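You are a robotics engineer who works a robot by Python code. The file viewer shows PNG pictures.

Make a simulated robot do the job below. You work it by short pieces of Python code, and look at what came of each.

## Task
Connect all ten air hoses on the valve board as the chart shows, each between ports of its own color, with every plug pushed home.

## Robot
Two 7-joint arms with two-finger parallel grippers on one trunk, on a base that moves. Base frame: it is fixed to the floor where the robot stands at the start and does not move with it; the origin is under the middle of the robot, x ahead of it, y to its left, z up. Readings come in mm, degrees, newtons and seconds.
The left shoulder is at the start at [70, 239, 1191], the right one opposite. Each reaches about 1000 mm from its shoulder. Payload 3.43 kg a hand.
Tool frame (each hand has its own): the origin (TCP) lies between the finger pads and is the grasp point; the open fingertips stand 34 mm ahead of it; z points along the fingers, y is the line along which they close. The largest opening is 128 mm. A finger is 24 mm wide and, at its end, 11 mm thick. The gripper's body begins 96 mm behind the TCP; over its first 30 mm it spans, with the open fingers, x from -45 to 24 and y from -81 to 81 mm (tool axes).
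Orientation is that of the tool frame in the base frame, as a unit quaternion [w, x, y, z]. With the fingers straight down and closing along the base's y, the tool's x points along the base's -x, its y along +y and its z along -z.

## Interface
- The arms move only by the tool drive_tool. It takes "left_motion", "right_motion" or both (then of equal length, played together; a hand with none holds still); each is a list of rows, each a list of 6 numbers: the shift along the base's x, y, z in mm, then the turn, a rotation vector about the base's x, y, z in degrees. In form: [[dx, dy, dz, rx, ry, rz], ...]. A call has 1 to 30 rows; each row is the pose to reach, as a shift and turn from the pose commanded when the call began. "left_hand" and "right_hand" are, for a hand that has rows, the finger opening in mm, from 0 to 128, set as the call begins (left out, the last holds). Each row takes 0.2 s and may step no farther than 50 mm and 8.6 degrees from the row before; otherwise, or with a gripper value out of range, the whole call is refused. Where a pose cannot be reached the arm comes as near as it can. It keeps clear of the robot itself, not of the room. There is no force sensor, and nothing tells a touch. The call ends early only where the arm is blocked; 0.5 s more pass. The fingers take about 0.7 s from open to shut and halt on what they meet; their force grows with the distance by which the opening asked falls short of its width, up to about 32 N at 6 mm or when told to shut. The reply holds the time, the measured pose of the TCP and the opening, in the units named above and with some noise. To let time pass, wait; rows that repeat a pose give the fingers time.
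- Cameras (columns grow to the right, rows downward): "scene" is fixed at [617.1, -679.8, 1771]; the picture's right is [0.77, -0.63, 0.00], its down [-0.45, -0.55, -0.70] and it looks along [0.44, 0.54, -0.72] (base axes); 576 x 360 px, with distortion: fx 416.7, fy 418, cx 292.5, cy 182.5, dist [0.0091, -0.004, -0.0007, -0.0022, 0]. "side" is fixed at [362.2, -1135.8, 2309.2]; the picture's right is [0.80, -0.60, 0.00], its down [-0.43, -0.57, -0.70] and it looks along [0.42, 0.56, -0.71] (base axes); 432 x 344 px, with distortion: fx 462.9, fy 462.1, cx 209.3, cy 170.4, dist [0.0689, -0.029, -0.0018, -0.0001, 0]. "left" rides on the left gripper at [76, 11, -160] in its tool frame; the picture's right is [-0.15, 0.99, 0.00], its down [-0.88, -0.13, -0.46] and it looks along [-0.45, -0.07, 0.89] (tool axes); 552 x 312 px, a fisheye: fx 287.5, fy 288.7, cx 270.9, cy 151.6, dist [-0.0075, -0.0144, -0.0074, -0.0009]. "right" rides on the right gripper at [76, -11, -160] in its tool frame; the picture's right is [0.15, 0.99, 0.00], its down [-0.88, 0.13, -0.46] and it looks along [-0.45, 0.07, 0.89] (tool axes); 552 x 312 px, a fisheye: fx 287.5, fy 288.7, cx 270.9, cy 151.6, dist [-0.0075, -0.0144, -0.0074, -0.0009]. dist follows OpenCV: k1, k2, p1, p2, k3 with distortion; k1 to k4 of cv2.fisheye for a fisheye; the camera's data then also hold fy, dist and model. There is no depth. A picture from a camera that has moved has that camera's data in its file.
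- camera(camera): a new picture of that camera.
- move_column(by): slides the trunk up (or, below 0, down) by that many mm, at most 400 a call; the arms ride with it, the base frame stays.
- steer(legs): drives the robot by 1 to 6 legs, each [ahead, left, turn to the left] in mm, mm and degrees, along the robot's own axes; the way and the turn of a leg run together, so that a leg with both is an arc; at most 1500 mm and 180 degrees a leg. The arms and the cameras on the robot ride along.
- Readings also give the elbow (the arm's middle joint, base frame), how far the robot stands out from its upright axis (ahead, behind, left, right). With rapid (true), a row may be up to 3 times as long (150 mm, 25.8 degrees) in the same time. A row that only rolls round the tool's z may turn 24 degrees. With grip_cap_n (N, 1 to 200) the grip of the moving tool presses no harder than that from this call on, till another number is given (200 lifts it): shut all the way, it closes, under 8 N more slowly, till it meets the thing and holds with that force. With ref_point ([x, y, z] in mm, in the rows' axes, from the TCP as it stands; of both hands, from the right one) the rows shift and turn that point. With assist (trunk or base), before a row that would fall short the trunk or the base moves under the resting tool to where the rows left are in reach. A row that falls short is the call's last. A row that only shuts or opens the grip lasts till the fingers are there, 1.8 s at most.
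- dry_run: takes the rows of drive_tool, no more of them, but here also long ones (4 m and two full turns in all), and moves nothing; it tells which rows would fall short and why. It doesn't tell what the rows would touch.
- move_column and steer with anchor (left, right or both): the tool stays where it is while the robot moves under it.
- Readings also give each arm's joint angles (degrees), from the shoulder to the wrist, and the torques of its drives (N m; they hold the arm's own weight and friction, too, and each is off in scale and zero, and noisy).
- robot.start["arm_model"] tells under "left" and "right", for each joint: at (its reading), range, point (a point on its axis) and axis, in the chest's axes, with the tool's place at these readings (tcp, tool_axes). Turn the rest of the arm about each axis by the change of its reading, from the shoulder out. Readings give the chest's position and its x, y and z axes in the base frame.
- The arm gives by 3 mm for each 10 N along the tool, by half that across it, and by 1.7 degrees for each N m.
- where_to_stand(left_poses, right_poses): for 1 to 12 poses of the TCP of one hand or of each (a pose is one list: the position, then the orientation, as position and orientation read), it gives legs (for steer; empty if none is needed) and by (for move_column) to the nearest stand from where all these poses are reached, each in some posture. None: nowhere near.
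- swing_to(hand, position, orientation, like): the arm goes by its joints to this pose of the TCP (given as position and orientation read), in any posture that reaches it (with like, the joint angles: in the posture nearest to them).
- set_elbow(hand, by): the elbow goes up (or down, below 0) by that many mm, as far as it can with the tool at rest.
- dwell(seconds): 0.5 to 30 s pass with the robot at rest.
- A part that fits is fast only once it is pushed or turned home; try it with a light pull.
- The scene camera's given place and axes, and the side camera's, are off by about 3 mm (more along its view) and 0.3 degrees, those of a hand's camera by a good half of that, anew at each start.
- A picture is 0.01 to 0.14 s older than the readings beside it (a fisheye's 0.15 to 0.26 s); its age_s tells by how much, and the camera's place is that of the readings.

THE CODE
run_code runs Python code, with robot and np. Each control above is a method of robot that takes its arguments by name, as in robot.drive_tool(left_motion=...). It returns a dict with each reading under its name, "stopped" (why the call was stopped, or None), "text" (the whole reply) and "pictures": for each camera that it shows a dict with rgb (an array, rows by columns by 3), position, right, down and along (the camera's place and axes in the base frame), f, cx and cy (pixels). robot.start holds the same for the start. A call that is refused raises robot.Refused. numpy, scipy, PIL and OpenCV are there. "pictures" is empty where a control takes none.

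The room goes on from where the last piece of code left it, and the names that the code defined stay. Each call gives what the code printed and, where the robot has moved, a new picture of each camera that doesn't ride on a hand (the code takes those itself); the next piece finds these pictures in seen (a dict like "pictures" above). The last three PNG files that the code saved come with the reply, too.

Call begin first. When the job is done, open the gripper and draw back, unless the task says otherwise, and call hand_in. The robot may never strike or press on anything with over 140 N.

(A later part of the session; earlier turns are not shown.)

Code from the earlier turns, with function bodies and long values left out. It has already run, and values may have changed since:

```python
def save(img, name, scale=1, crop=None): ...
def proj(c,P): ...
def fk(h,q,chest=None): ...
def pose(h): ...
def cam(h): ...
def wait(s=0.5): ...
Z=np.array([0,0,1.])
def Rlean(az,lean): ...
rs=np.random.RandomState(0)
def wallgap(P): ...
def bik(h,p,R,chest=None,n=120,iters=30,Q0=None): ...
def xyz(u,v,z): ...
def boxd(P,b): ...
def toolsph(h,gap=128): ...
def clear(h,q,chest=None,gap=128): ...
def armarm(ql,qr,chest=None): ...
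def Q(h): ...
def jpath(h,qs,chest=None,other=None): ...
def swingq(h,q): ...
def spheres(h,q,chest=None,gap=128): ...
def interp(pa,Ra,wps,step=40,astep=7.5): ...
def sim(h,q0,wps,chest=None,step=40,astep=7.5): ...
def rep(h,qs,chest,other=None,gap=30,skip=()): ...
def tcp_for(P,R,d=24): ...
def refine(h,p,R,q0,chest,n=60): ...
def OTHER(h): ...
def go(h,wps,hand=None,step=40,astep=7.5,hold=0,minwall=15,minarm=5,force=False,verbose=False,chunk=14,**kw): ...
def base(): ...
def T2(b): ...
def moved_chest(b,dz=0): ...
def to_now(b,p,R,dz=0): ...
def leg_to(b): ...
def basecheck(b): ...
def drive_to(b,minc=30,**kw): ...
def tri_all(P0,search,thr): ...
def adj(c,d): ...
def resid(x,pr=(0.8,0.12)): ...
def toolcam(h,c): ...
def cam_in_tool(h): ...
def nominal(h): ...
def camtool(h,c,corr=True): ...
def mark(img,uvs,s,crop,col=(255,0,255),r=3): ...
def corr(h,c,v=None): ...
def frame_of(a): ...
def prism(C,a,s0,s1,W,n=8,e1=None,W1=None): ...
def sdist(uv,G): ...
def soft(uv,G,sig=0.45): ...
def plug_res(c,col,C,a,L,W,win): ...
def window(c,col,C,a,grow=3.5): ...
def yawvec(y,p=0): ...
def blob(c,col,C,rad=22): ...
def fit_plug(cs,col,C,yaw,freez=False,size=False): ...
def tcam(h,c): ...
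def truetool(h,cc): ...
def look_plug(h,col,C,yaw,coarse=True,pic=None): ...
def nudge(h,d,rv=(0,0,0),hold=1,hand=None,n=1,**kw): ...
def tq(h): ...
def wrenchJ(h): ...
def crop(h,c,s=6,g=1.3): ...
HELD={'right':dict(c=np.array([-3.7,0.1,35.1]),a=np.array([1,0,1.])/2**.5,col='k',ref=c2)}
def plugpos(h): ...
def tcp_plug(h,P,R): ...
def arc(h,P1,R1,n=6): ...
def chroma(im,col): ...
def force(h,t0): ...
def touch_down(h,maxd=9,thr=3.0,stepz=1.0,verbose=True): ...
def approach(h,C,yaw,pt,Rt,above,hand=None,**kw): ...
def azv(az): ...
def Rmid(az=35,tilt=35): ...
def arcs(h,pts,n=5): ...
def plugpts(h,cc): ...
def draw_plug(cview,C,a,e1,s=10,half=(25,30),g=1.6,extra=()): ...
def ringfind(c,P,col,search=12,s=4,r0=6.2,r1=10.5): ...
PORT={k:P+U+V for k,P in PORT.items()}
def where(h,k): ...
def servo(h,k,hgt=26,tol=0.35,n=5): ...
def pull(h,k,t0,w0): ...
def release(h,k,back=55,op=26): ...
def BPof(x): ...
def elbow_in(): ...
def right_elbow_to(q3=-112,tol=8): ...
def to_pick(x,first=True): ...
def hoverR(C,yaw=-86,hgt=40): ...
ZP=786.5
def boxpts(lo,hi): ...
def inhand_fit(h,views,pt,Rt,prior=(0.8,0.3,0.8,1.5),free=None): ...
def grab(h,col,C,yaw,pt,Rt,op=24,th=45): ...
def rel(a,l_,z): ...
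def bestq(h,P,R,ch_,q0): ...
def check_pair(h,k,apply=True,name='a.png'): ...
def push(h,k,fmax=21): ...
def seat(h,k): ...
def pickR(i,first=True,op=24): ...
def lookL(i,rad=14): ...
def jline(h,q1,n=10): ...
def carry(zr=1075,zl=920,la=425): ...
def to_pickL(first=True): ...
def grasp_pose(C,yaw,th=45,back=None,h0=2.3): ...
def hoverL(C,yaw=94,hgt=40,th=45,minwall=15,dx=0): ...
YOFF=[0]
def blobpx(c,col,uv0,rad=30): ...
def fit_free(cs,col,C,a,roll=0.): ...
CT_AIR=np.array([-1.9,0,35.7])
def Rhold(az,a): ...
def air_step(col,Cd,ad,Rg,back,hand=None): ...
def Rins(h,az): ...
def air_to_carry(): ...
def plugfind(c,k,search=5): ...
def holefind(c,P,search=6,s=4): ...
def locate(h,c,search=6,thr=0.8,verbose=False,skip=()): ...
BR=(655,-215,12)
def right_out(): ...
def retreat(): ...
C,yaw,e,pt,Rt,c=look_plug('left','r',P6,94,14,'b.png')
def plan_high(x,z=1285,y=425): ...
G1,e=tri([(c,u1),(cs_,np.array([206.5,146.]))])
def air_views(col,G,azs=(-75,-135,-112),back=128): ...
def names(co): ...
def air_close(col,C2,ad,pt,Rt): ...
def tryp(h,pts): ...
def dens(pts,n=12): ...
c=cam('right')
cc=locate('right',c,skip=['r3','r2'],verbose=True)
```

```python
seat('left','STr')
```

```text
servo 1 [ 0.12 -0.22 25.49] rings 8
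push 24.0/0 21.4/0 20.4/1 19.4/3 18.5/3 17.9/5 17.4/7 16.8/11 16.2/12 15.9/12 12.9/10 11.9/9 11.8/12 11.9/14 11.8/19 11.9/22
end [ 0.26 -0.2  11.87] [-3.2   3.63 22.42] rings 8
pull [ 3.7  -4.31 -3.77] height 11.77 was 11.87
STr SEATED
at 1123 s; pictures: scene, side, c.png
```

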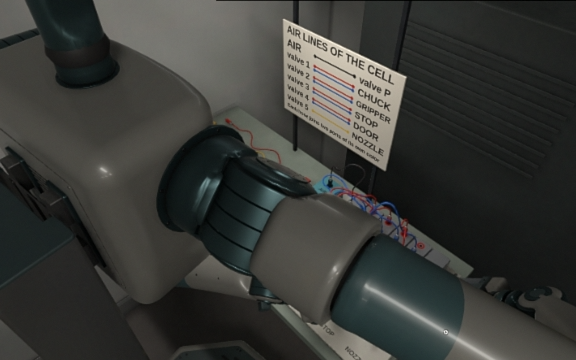

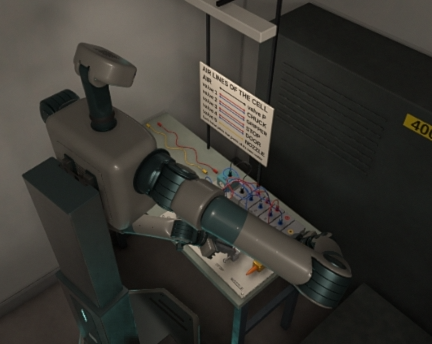

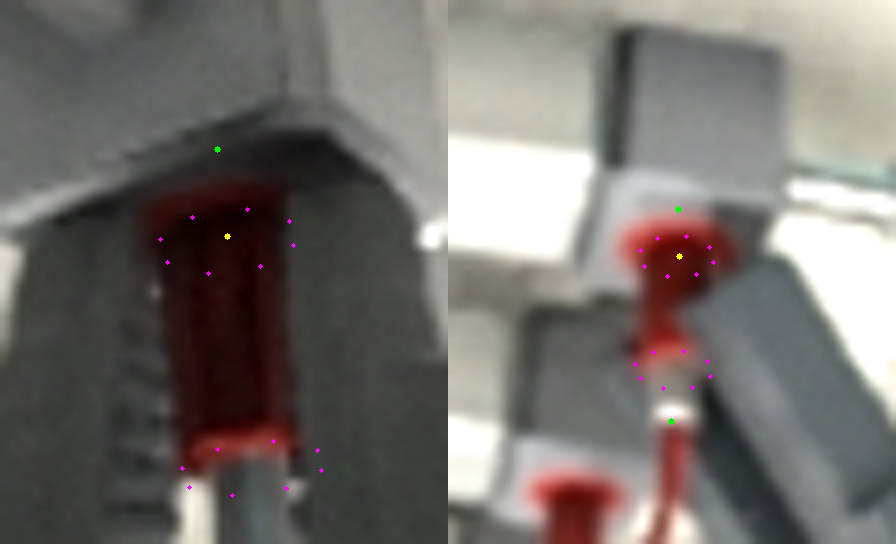

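```python
release('left','STr',back=50); wait()
c=cam('left'); cc=locate('left',c,skip=['STr'])
save(draw_plug(cc,PORT['STr']+Z*11.5,-Z,pose('left')[1][:,1],extra=[PORT['STr']],s=10,g=1.6,half=(28,34)),'c.png')
retreat(); to_pickL()
P8=np.array([1251,469,ZP])
hoverL(P8,94,35,45)
C,yaw,e,pt,Rt,c=look_plug('left','r',P8,94,14,'b.png'); print(C,yaw,e)
save(c['rgb'],'a.png',2)
```

```text
right plan True [ 61.  88. -76. 117. 116. -51. -58.] {'marg': (4, 27)}
left plan True [ -2.  28. -49. 134. -15. -71.  41.] {'marg': (4, 10)}
right plan True [ 59.  64. -78. 126.  89. -43. -28.] {'marg': (4, 18)}
left plan True [ 58.  23. -63. 114.  -5. -97. -22.] {'marg': (4, 9), 'wall': 69}
{'lchart': 34, 'lpost1': 55, 'rchart': 37, 'rpost2': 62}
tip to wall 63
left plan True [ 30.  -3. -29.  60. -32. -97. -80.] {'marg': (6, 10), 'table': 66, 'chart': 1, 'post1': 31, 'wall': 80}
Traceback (most recent call last):
  File "code136", line 6, in <module>
    hoverL(P8,94,35,45)
    ~~~~~~^^^^^^^^^^^^^
  File "code84", line 9, in hoverL
    go('left',w,hand=36,verbose=True,chunk=7,minwall=minwall); wait()
    ~~^^^^^^^^^^^^^^^^^^^^^^^^^^^^^^^^^^^^^^^^^^^^^^^^^^^^^^^
  File "code27", line 16, in go
    if bad and not force: raise RuntimeError(f'clearance {w}')
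                          ^^^^^^^^^^^^^^^^^^^^^^^^^^^^^^^^^^^^
RuntimeError: clearance {'marg': (6, 10), 'table': 66, 'chart': 1, 'post1': 31, 'wall': 80}
at 1147 s; pictures: scene, side, c.png
```

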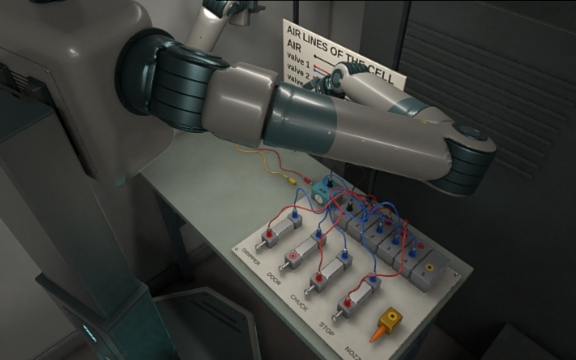

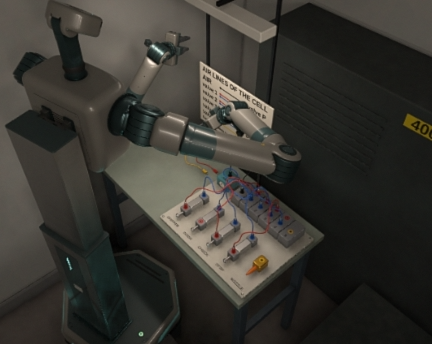

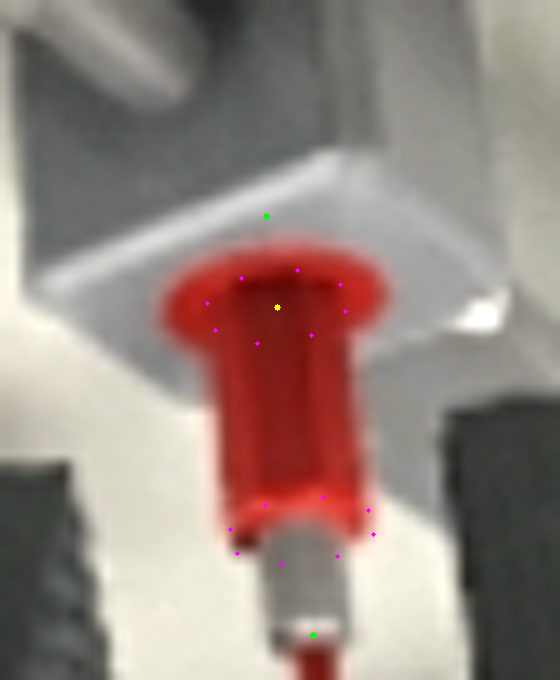

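```python
print(Q('left'))
def test_hover(C,yaw,th,dx):
    pg,Rg=grasp_pose(C,yaw,th); top=pg+np.array([dx,-12 if dx==0 else 0,85])
    q0=np.array([30,-5,-30,65,-33,-90,-85])
    Qs,pts,mg=bik('left',top,Rg,None,Q0=q0+rs.randn(40,7)*12)
    q1=Qs[np.argmin(np.abs(Qs[:,1]+6)+np.abs(Qs[:,4]+45)*0.05)]
    w=jline('left',q1,12)[:-1]+[(top,Rg),(pg+Z*35,Rg),(pg,Rg)]
    p0,R0_=pose('left'); path=interp(p0,R0_,w,40,7.5)
    off=fk('left',Q('left'))[0]-p0
    qs,ok=sim('left',Q('left'),[(p+off,R) for p,R in path],None,200,30)
    return ok,np.round(qs[-1]),rep('left',qs,None,Q('right'),36)
for yo in (0,-6,-9):
    YOFF[0]=yo
    for th in (45,41):
        for dx in (0,-25):
            print(yo,th,dx,test_hover(P8,94,th,dx))
YOFF[0]=0
```

```text
[ 32.1  -5.3 -22.9 114.  -27.8 -83.1 -67.2]
0 45 0 (True, array([ 31.,  -4., -29.,  52., -32., -91., -76.]), {'marg': (6, 10), 'table': 31, 'chart': 1, 'post1': 31, 'wall': 79})
0 45 -25 (True, array([ 31.,  -4., -29.,  52., -32., -91., -76.]), {'marg': (6, 9), 'table': 31, 'chart': 9, 'post1': 41, 'wall': 78})
0 41 0 (True, array([ 30.,  -3., -28.,  55., -29., -92., -78.]), {'marg': (6, 10), 'table': 32, 'chart': 10, 'post1': 42, 'wall': 78})
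0 41 -25 (True, array([ 30.,  -3., -28.,  55., -29., -92., -79.]), {'marg': (6, 8), 'table': 32, 'chart': 19, 'post1': 53, 'wall': 76})
-6 45 0 (True, array([ 28.,  -2., -32.,  58., -31., -90., -80.]), {'marg': (6, 12), 'table': 31, 'chart': 18, 'post1': 45, 'wall': 77})
-6 45 -25 (True, array([ 28.,  -2., -32.,  58., -31., -90., -80.]), {'marg': (6, 11), 'table': 31, 'chart': 25, 'post1': 54, 'wall': 75})
-6 41 0 (True, array([ 28.,  -1., -30.,  61., -27., -91., -83.]), {'marg': (6, 12), 'table': 32, 'chart': 24, 'post1': 53, 'wall': 75})
-6 41 -25 (True, array([ 28.,  -1., -30.,  61., -28., -91., -83.]), {'marg': (6, 10), 'table': 32, 'chart': 33, 'post1': 64, 'wall': 73})
-9 45 0 (True, array([ 27.,  -0., -33.,  61., -31., -90., -82.]), {'marg': (6, 13), 'table': 31, 'chart': 27, 'post1': 53, 'wall': 75})
-9 45 -25 (True, array([ 27.,  -0., -33.,  61., -31., -90., -82.]), {'marg': (6, 12), 'table': 31, 'chart': 34, 'post1': 62, 'wall': 73})
-9 41 0 (True, array([ 27.,   0., -31.,  63., -27., -90., -85.]), {'marg': (6, 12), 'table': 32, 'chart': 32, 'post1': 60, 'wall': 73})
-9 41 -25 (True, array([ 27.,   0., -31.,  63., -27., -90., -85.]), {'marg': (6, 11), 'table': 32, 'chart': 40, 'post1': 70, 'wall': 71})
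at 1147 s; pictures: none, as the robot has not moved
```

```python
YOFF[0]=-8
hoverL(P8,94,35,45,dx=-25)
C,yaw,e,pt,Rt,c=look_plug('left','r',P8,94,14,'b.png'); print(C,yaw,e)
save(c['rgb'],'a.png',2)
```

```text
tip to wall 61
left plan True [ 27.   0. -32.  67. -31. -95. -85.] {'marg': (6, 11), 'table': 66, 'chart': 31, 'post1': 59, 'wall': 74}
[1252.41  468.6   786.5 ] 93.24691033757382 0.207670785961673
at 1152 s; pictures: scene, side, b.png, a.png
```

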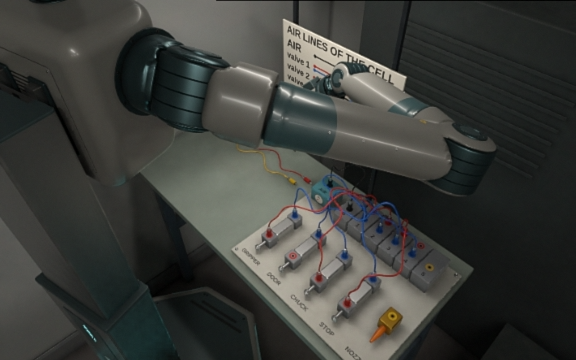

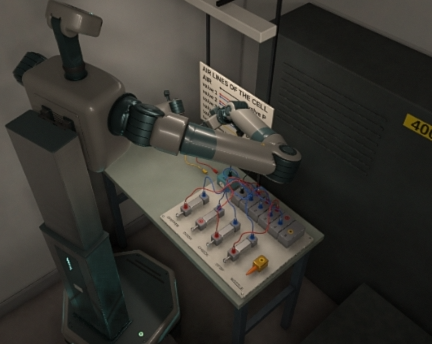

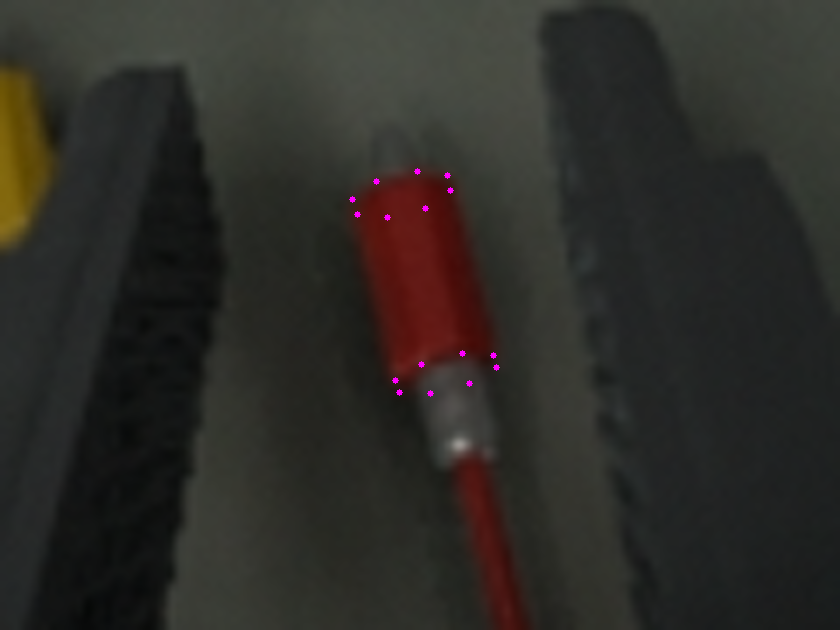

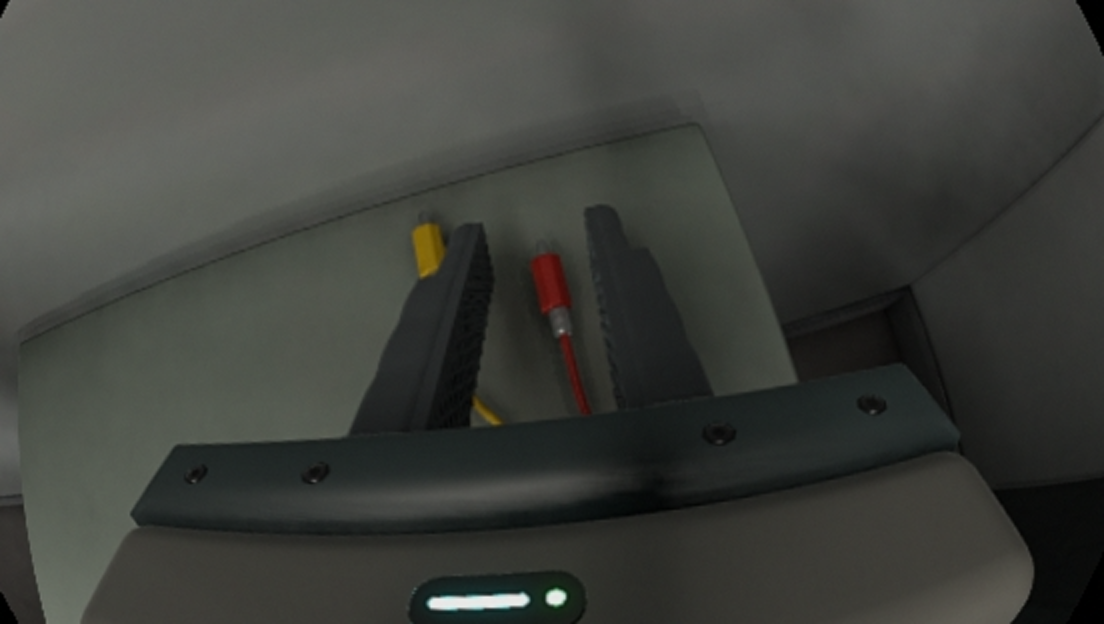

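```python
im=grab('left','r',C,yaw,pt,Rt,op=23,th=45); save(im,'a.png'); YOFF[0]=0
save(cam('left')['rgb'],'b.png',2)
L=plugpos('left')
go('left',arcs('left',[([L[0]-12,L[1]-5,885],None)]),verbose=True,step=25)
q1,pw=plan_high(1275,y=425); print(q1,pw)
for p,R in jline('left',q1,10):
    C_=p+R@HELD['left']['c']; print(C_,R@HELD['left']['a'],round(float(wallgap(np.array([p+R[:,2]*55])).min())))
```

```text
fit [1251.41  468.24  786.5 ] 93.8 0.22
to go [-0.24  0.37 -5.35] 0.25
touch [(816.3, -1.5), (815.4, -0.9), (813.6, -0.5), (812.6, -0.6), (812.9, -0.8), (812.9, 1.4), (812.9, 4.8)]
in tool [-4.63 -0.43 37.95] [ 0.7  -0.13  0.7 ] force [0.67 2.09 1.4 ] z 812.9
gap 11.9 held [-4.21  0.05 36.89] [0.7  0.   0.71] check [-0.36 -0.21  0.    0.  ] 0.26
left plan True [  27.    2.  -33.   80.  -30. -105.  -91.] {'marg': (6, 10), 'table': 70, 'chart': 32, 'post1': 60, 'wall': 79}
[ 29.01  -6.01 -21.29 131.05 -37.57 -95.56 -74.85] [1245.04  406.12 1296.16]
[1263.77  451.92  920.09] [ 0.08  1.   -0.02] 68
[1282.56  442.44  957.08] [ 0.08  1.   -0.03] 79
[1297.31  434.53  996.2 ] [ 0.07  1.   -0.05] 88
[1307.8   428.28 1036.95] [ 0.07  1.   -0.07] 96
[1313.83  423.71 1078.79] [ 0.07  0.99 -0.09] 101
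[1315.29  420.83 1121.17] [ 0.07  0.99 -0.11] 104
[1312.12  419.61 1163.54] [ 0.07  0.99 -0.13] 105
[1304.3   419.97 1205.34] [ 0.08  0.99 -0.15] 104
[1291.89  421.82 1246.01] [ 0.08  0.98 -0.17] 102
[1275.  425. 1285.] [ 0.09  0.98 -0.19] 97
at 1165 s; pictures: scene, side, a.png, b.png
```

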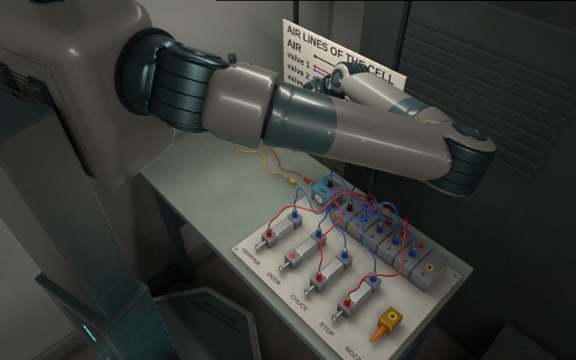

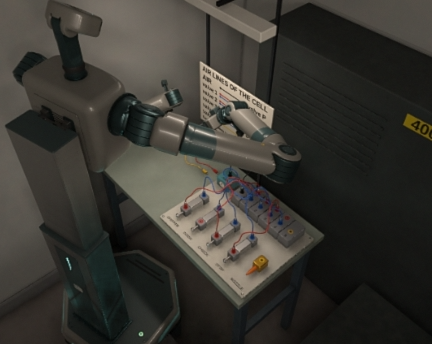

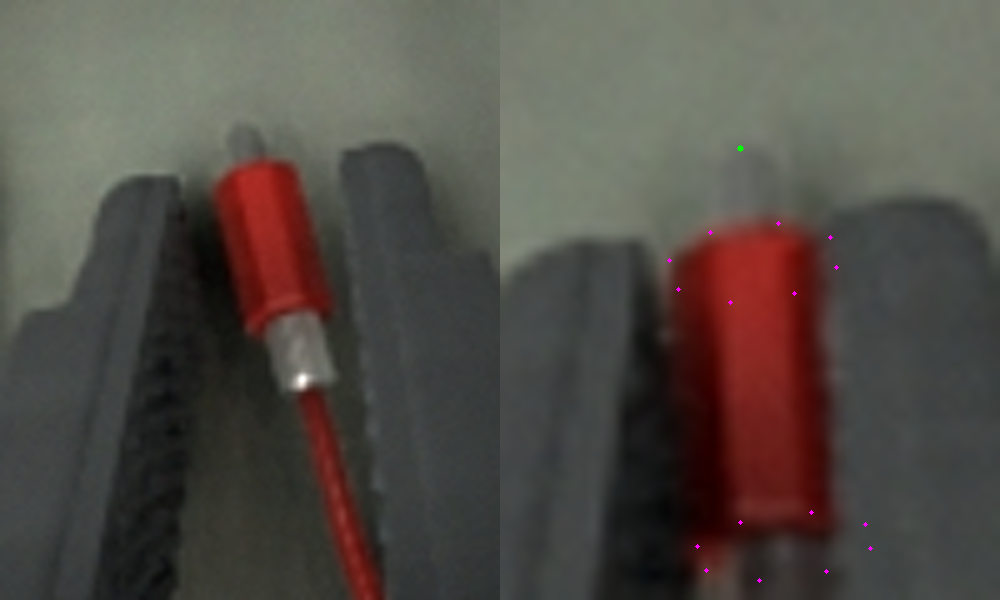

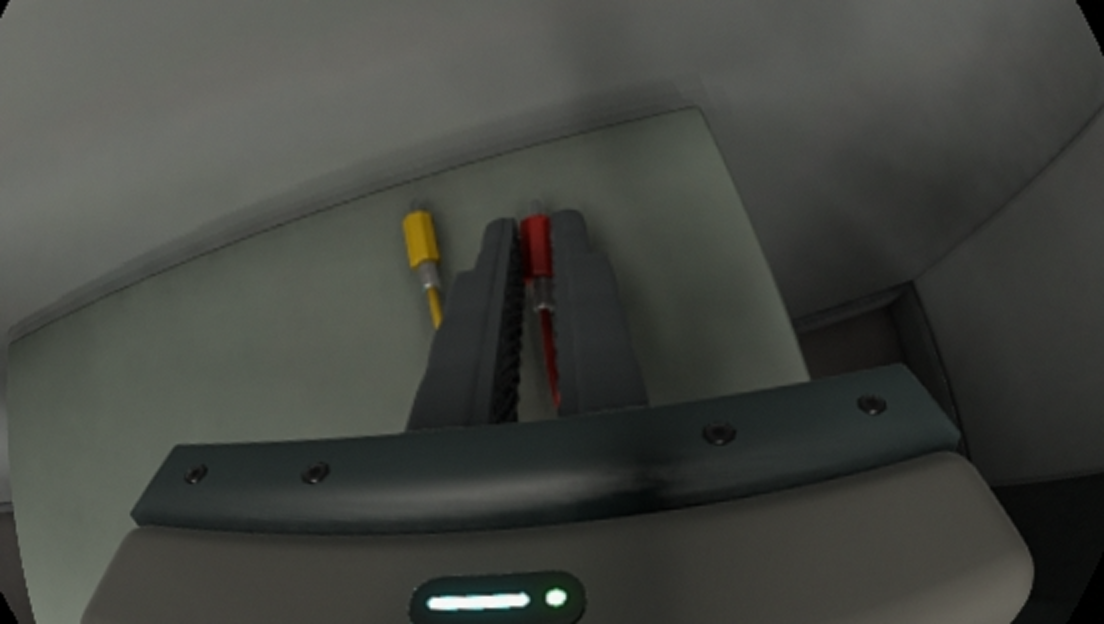

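```python
W=jline('left',q1,16)
go('left',W[:8],verbose=True,chunk=8,step=30)
go('left',W[8:],verbose=True,chunk=8,step=20); wait(1)
save(cam('right')['rgb'],'a.png',2)
print(basecheck((470,0,14)))
drive_to((470,0,14),minc=25); wait(3)
print(plugpos('left'),Q('left'),Q('right'),pose('right')[0])
c=corr('right',cam('right')); G0=plugpos('left')+np.array([-5,-67,-412])
save(mark(c['rgb'],[proj(c,G0)],2,(0,0,552,312)),'b.png')
```

```text
left plan True [  28.   -1.  -28.  106.  -33. -101.  -82.] {'marg': (6, 11), 'chart': 38, 'post1': 63, 'wall': 85}
left plan True [ 30.  -3. -24. 132. -37. -99. -72.] {'marg': (4, 12), 'chart': 58}
{'rchart': 36, 'rpost2': 61}
[1079.75  345.36 1285.51] [ 30.3  -2.9 -23.8 132.  -36.4 -98.5 -71.8] [ 59.1  64.4 -77.9 126.   89.5 -43.1 -28.3] [ 976.1  -52.3 1104. ]
at 1180 s; pictures: scene, side, a.png, b.png
```

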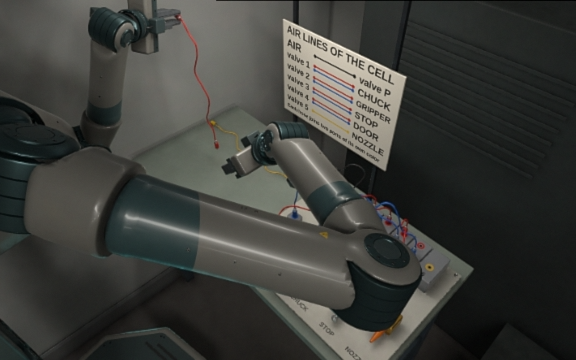

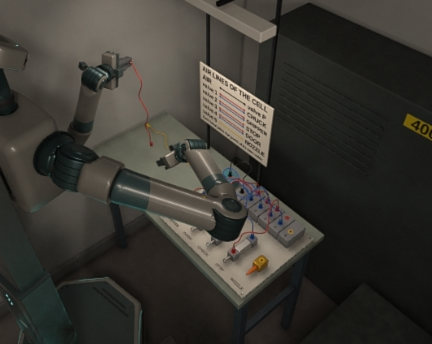

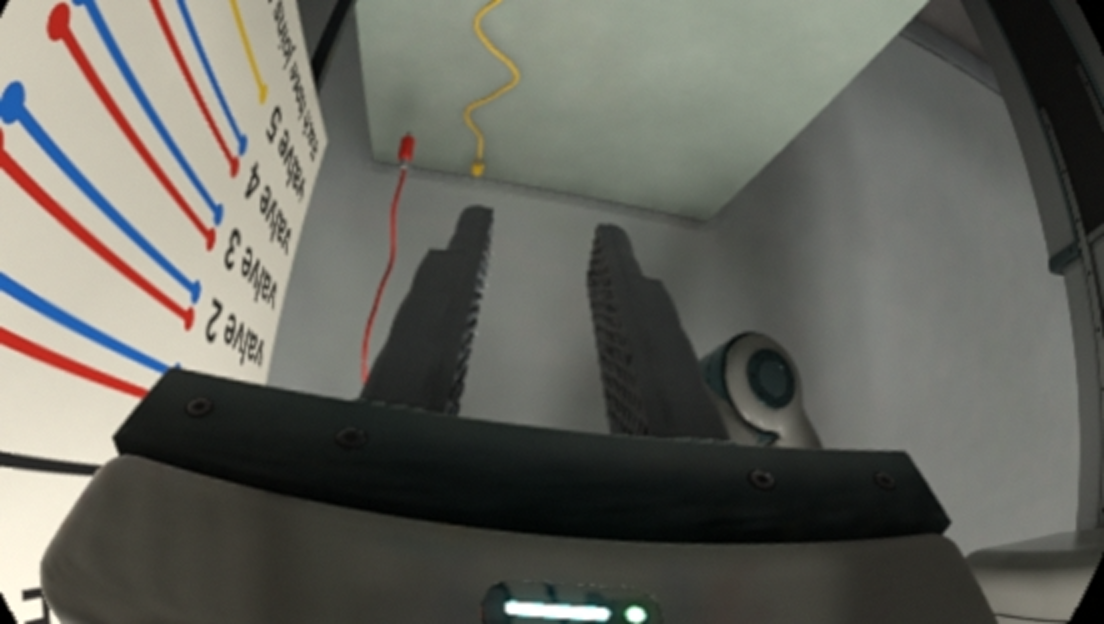

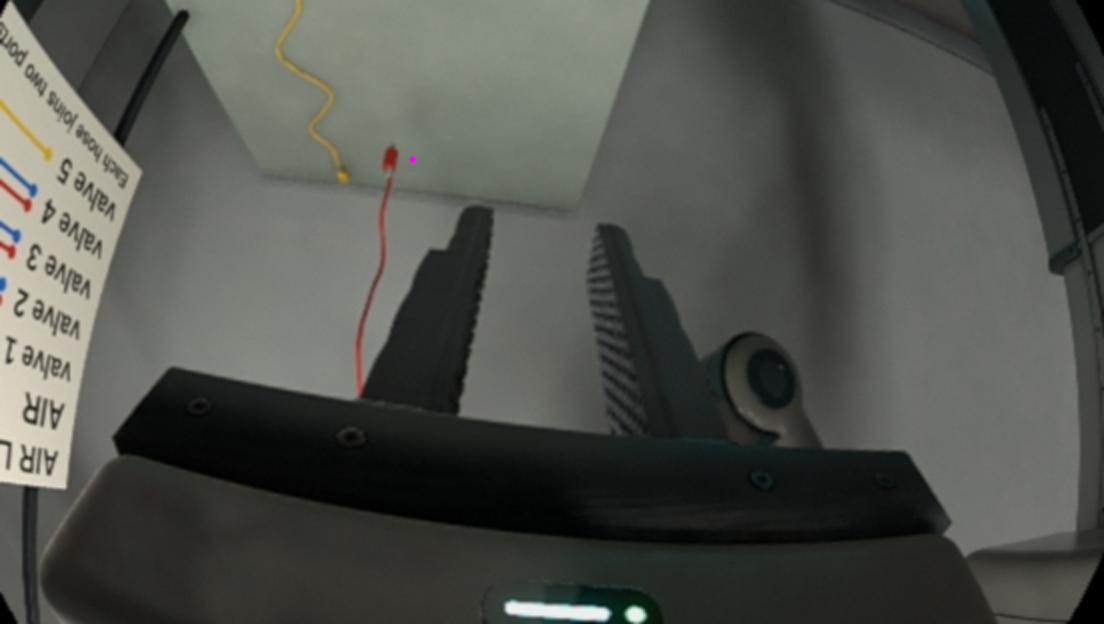

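```python
wait(2)
Cd,ad,AIRV=air_views('r',G0+np.array([20,-2,0]))
```

```text
right plan True [ 61.  21. -77.  65. 106. -58. -69.] {'marg': (4, 22), 'chart': 83}
right plan True [ 43.  22. -75. 112.  15. -68.  48.] {'marg': (4, 32)}
[1076.46  279.03  870.98] [0.97 1.03]
right plan True [ 52.  30. -82. 105.  41. -44.  21.] {'marg': (4, 33)}
[1076.41  279.05  870.9 ] [0.92 1.09 0.13]
fit [1076.15  279.38  872.88] [ 0.02  0.05 -1.  ] 0.27
at 1193 s; pictures: scene, side, a.png, b.png
```

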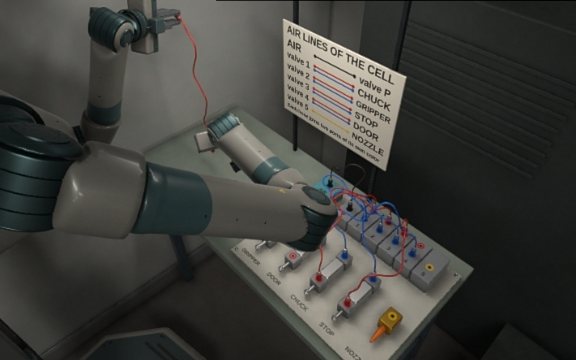

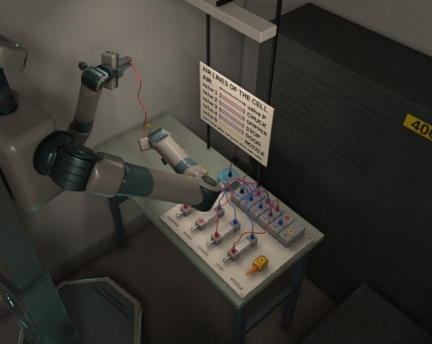

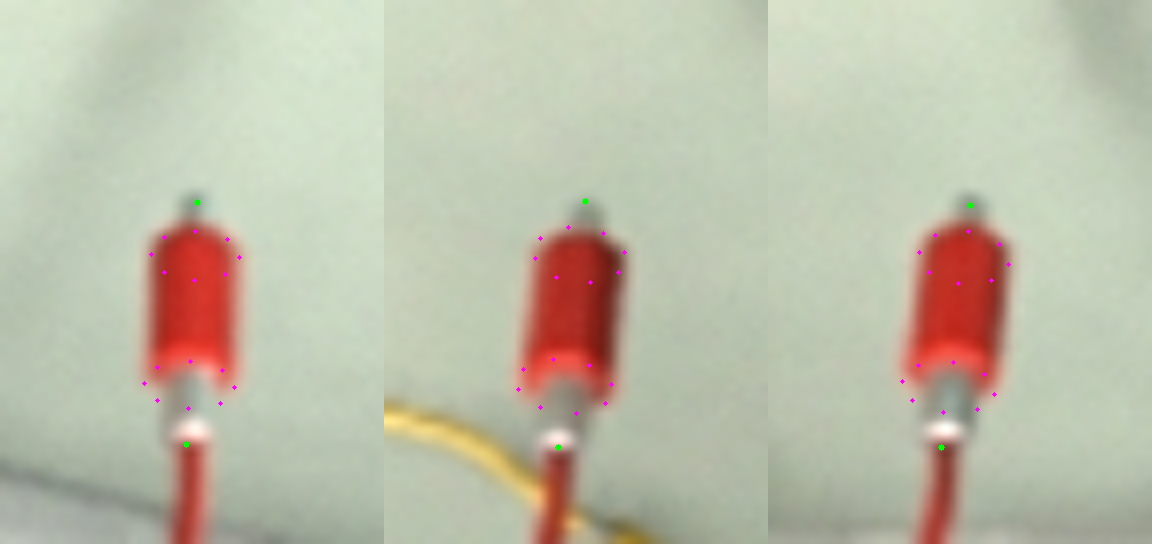

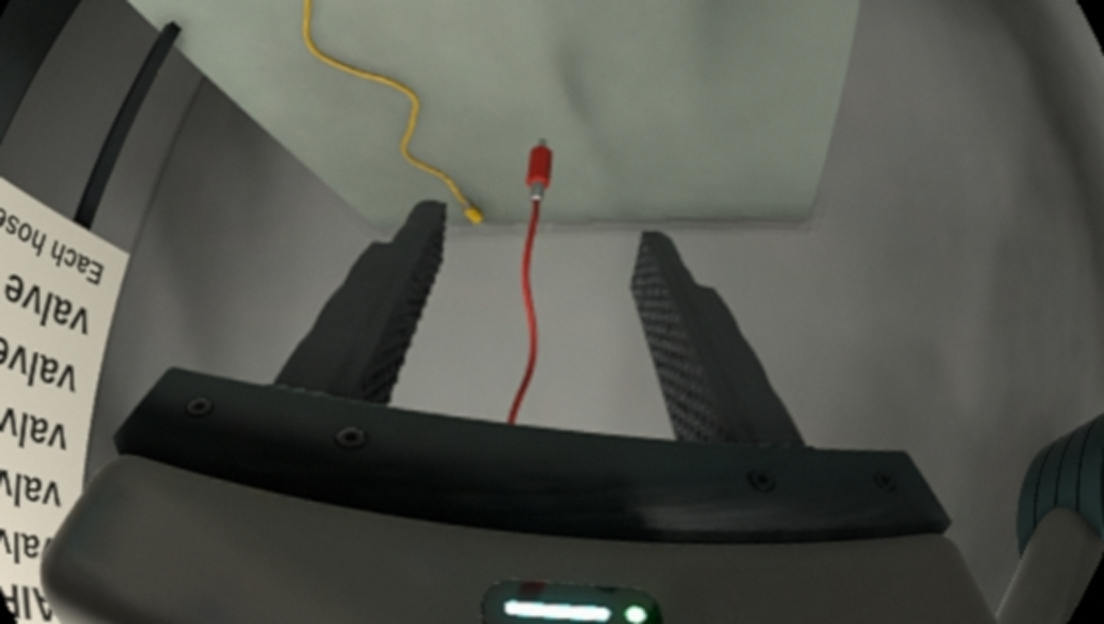

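```python
Rg=Rhold(-113,ad)
C1,c,pt,Rt=air_step('r',Cd,ad,Rg,40)
C2,c,pt,Rt=air_step('r',C1,ad,Rg,0,hand=30)
save(draw_plug(c,C2,ad,Rt[:,1],s=10,g=1.6,half=(34,34)),'b.png')
assert np.linalg.norm(Rt.T@(C2-pt)-CT_AIR)<2
air_close('r',C2,ad,pt,Rt)
```

```text
shift [ 0.49 -0.07  0.15] in tool [-1.29  0.95 77.99] [ 0.71 -0.    0.71] 0.19
shift [-0.42 -0.   -0.32] in tool [-1.49 -0.09 34.71] [ 0.71 -0.    0.71] 0.25
gap 12.0 held [-1.07  0.   35.14] [0.71 0.   0.71] check [-0.67 -0.59 -0.    0.  ] 0.27
at 1201 s; pictures: scene, side, b.png, a.png
```

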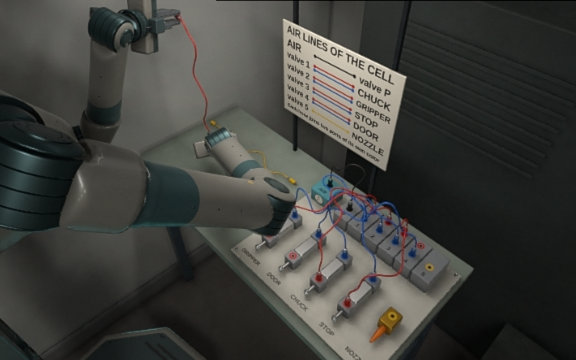

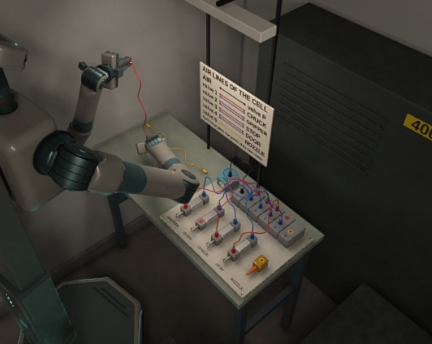

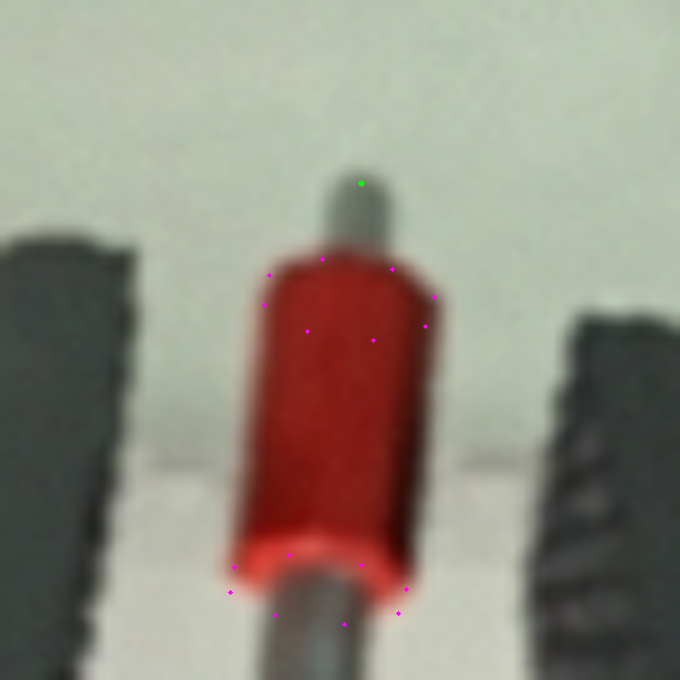

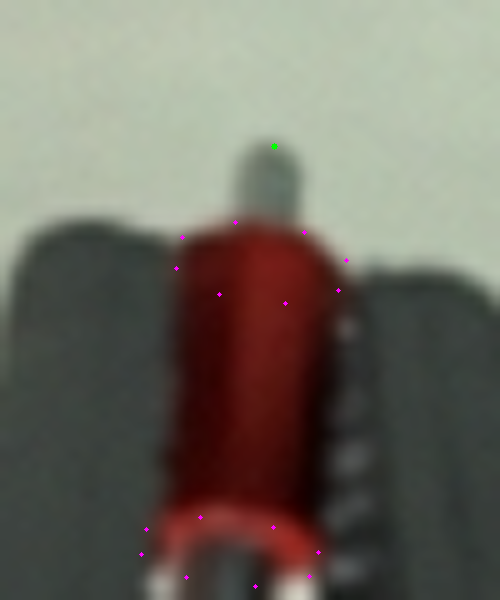

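```python
air_to_carry()
go('right',arcs('right',[(rel(490,-150,1105),None)]))
print(basecheck(BR)); drive_to(BR); print(base(),plugpos('left'),plugpos('right'))
go('left',arcs('left',[([1070,-30,972],Rins('left',165)),([1062,-130,985],Rins('left',160))]),verbose=True,step=25)
go('right',arcs('right',[([1260,-360,1110],Rins('right',-70))]),verbose=True,step=25)
go('left',arcs('left',[([1065,-210,995],Rins('left',155)),([1070,-255,1005],None)]),verbose=True,step=25)
go('right',arcs('right',[(PORT['r4']+np.array([20,-45,235]),Rins('right',-60))]),verbose=True,step=25)
wait(); save(np.vstack([cam('right')['rgb'],cam('left')['rgb']]),'b.png',2)
print(plugpos('left'),plugpos('right'))
```

```text
left plan True [  9.   1. -26. 130. -32. -88. -61.] {'marg': (4, 13)}
right plan True [ 71.  60. -95. 124.  88. -35. -25.] {'marg': (4, 20)}
left plan True [-24. -11.  -1. 136.   7. -71. -25.] {'marg': (4, 6)}
right q [ 66.   64.3 -86.8 124.1  92.7 -39.2 -31.3] [877.5, -528.5, 1330.6]
{}
[ 659.2 -215.2   12.2] [1059.13    8.51  924.37] [1169.77 -259.45 1105.29]
left plan True [-23. -16. -22. 141.  -7. -80. -23.] {'marg': (4, 2)}
right plan True [ 70.  61. -79.  92. 125. -72. -80.] {'marg': (4, 24)}
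left plan True [-19. -17. -42. 133. -21. -82. -11.] {'marg': (4, 4)}
right plan True [  71.   51.  -79.   61.  125.  -93. -105.] {'marg': (6, 22)}
[1071.41 -254.63 1004.17] [1331.32 -435.92 1076.07]
at 1226 s; pictures: scene, side, b.png
```

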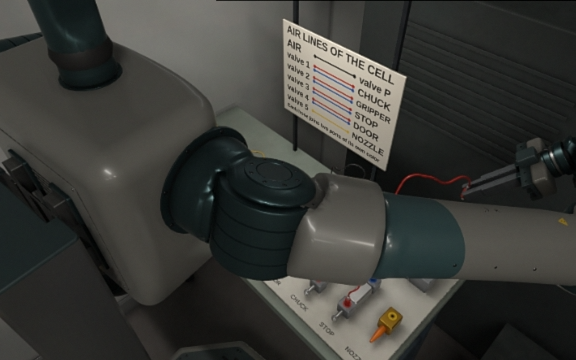

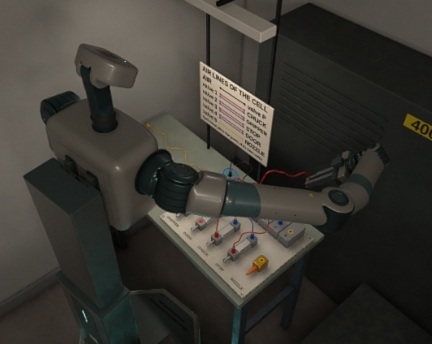

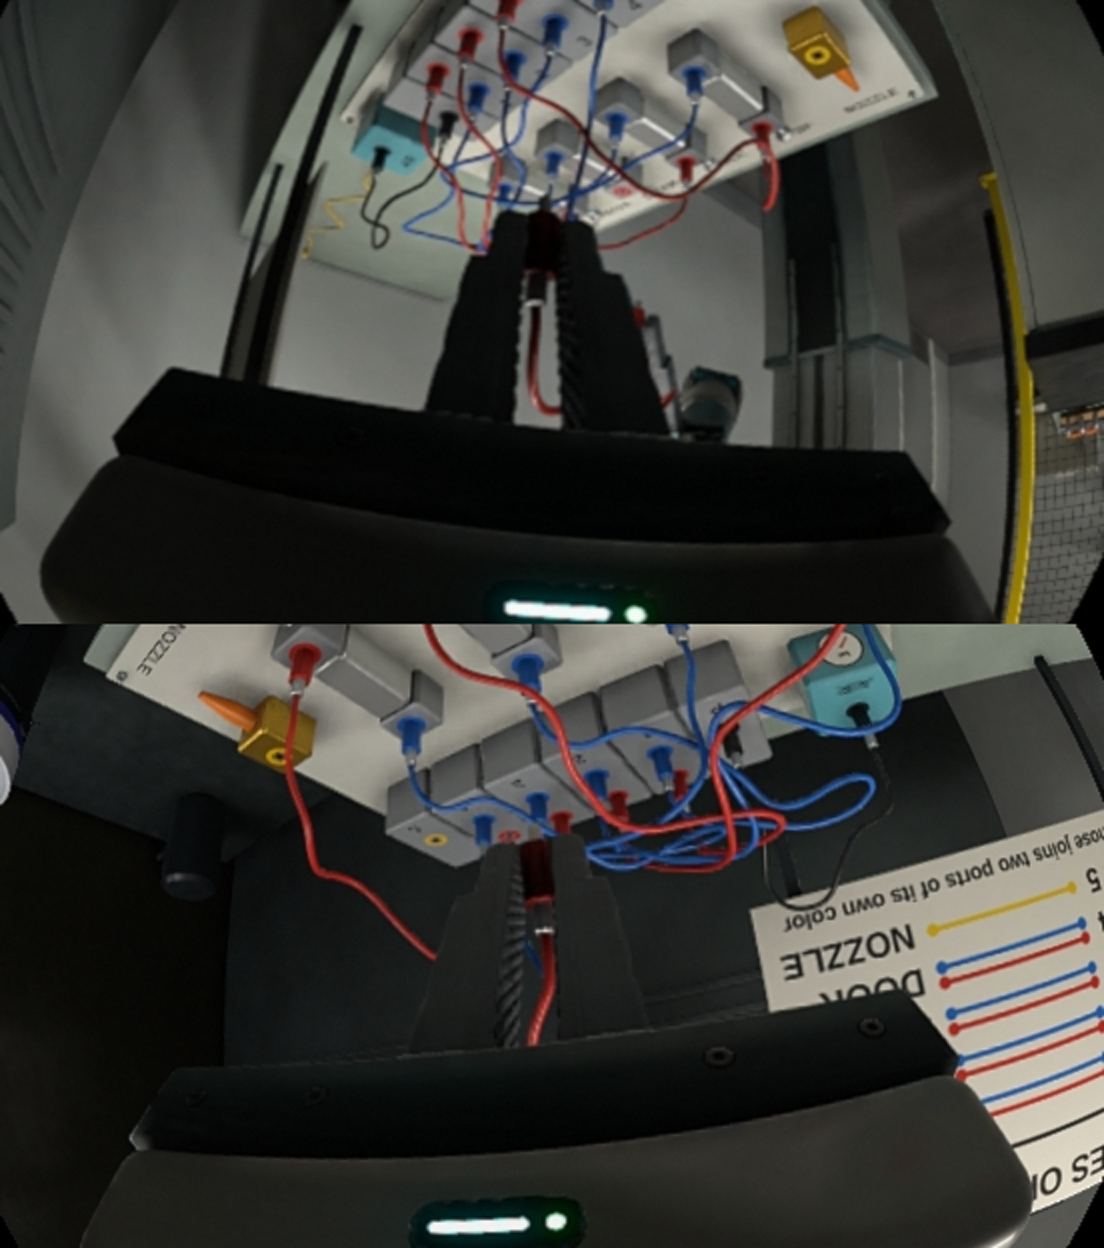

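```python
go('left',arcs('left',[([1075,-250,1000],Rins('left',168))]),verbose=True,step=25)
go('right',arcs('right',[(PORT['r4']+np.array([22,-40,110]),None)]),verbose=True,step=20)
wait(); save(np.vstack([cam('right')['rgb'],cam('left')['rgb']]),'c.png',2)
go('right',arcs('right',[(PORT['r4']+np.array([8,-15,62]),None),(PORT['r4']+Z*42,None)]),step=20,verbose=True)
wait(); servo('right','r4',32,tol=0.8); check_pair('right','r4')
```

```text
left plan True [-14. -12. -51. 129. -34. -84.  12.] {'marg': (2, 11)}
right plan True [  63.   43.  -80.   45.  124.  -89. -119.] {'marg': (6, 23)}
right plan True [  57.   39.  -80.   44.  123.  -83. -120.] {'marg': (6, 27), 'board': 72}
servo 2 [ 0.63  0.13 31.89] rings 8
in-hand change [-0.34  0.22 -0.69  2.3 ] res 0.57 rings 8 1 dist 527
plug [ 0.64  0.05 31.89] [ 0.01  0.   -1.  ]
at 1236 s; pictures: scene, side, c.png, a.png, b.png
```

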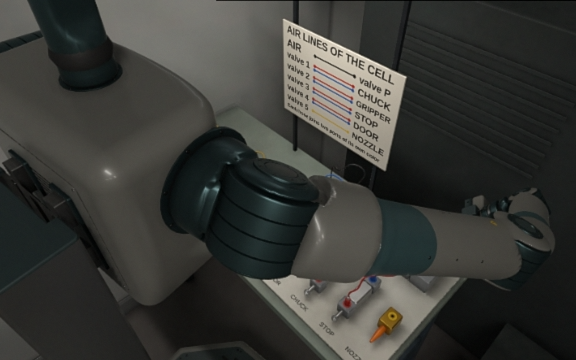

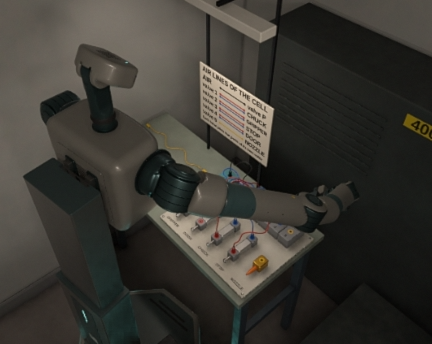

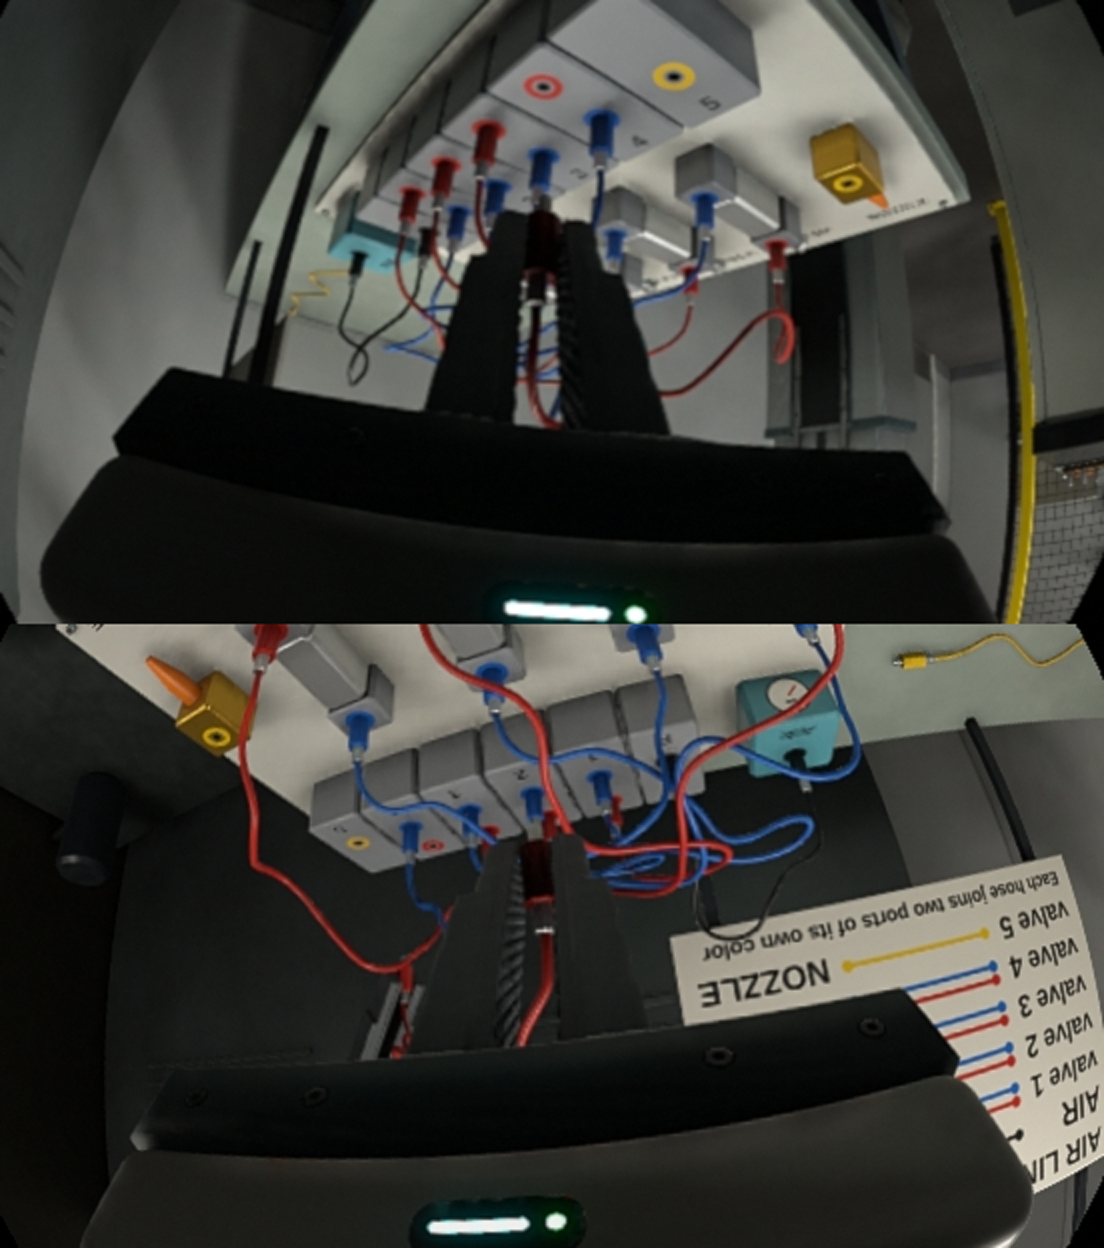

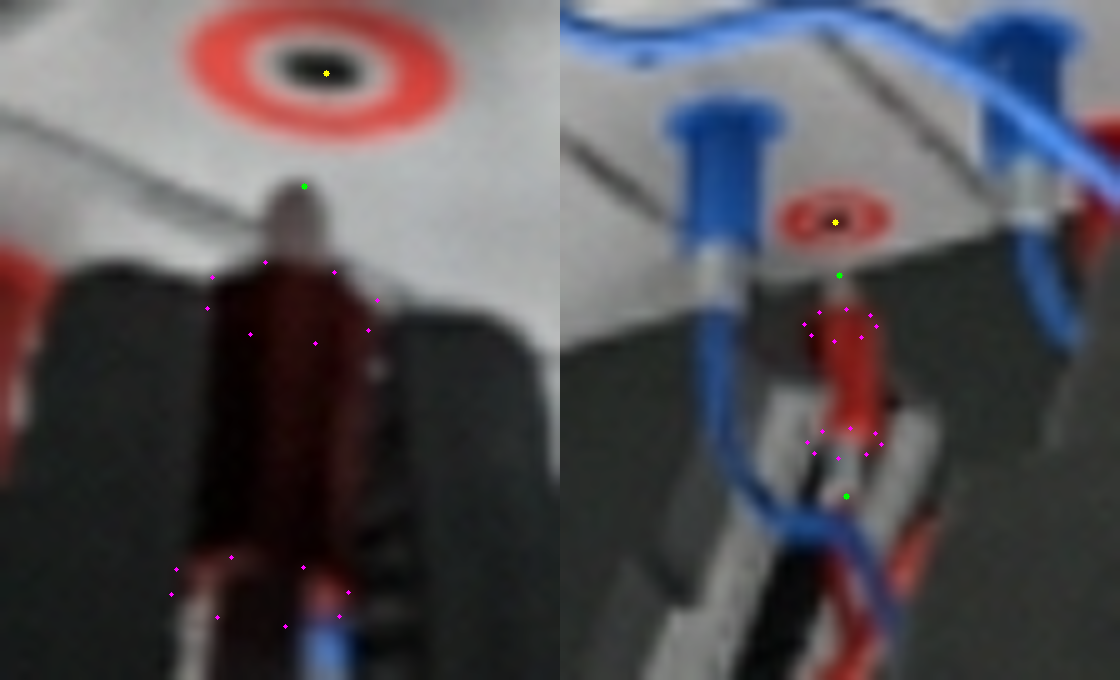

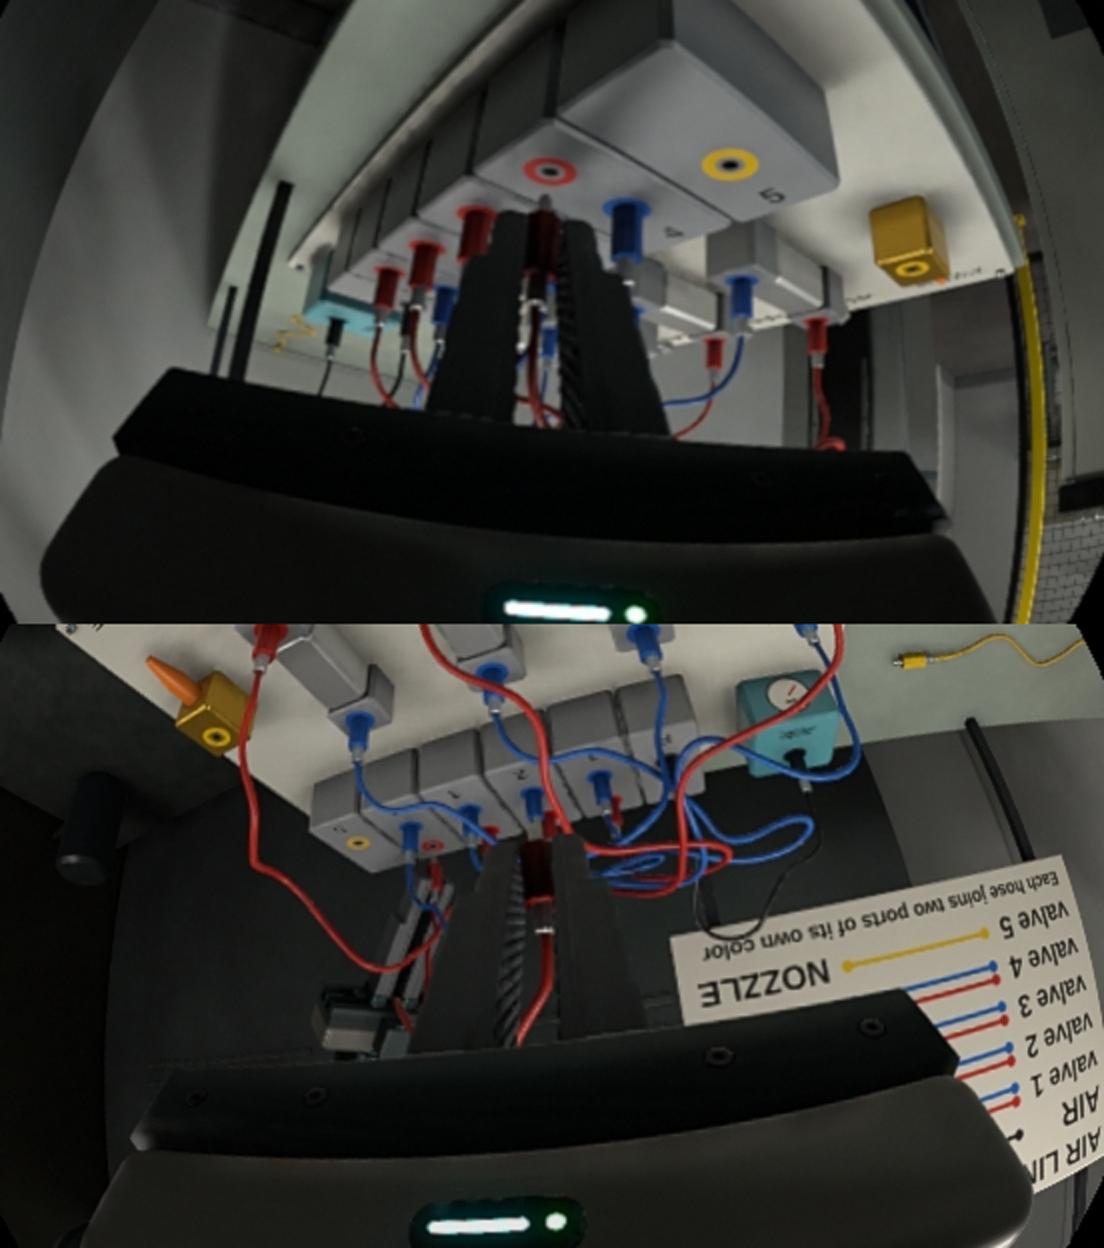

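```python
seat('right','r4')
```

```text
servo 2 [ 0.17  0.06 26.29] rings 6
push 23.9/0 21.1/1 20.0/3 19.2/4 18.6/5 17.6/7 16.9/9 15.8/11 15.3/9 12.6/9 11.7/10 11.7/13 11.6/18 11.7/19 11.7/24
end [ 0.03  0.25 11.66] [-0.52 -1.73 23.59] rings 6
pull [ 1.39  3.12 -4.13] height 11.9 was 11.66
r4 SEATED
at 1253 s; pictures: scene, side, c.png
```

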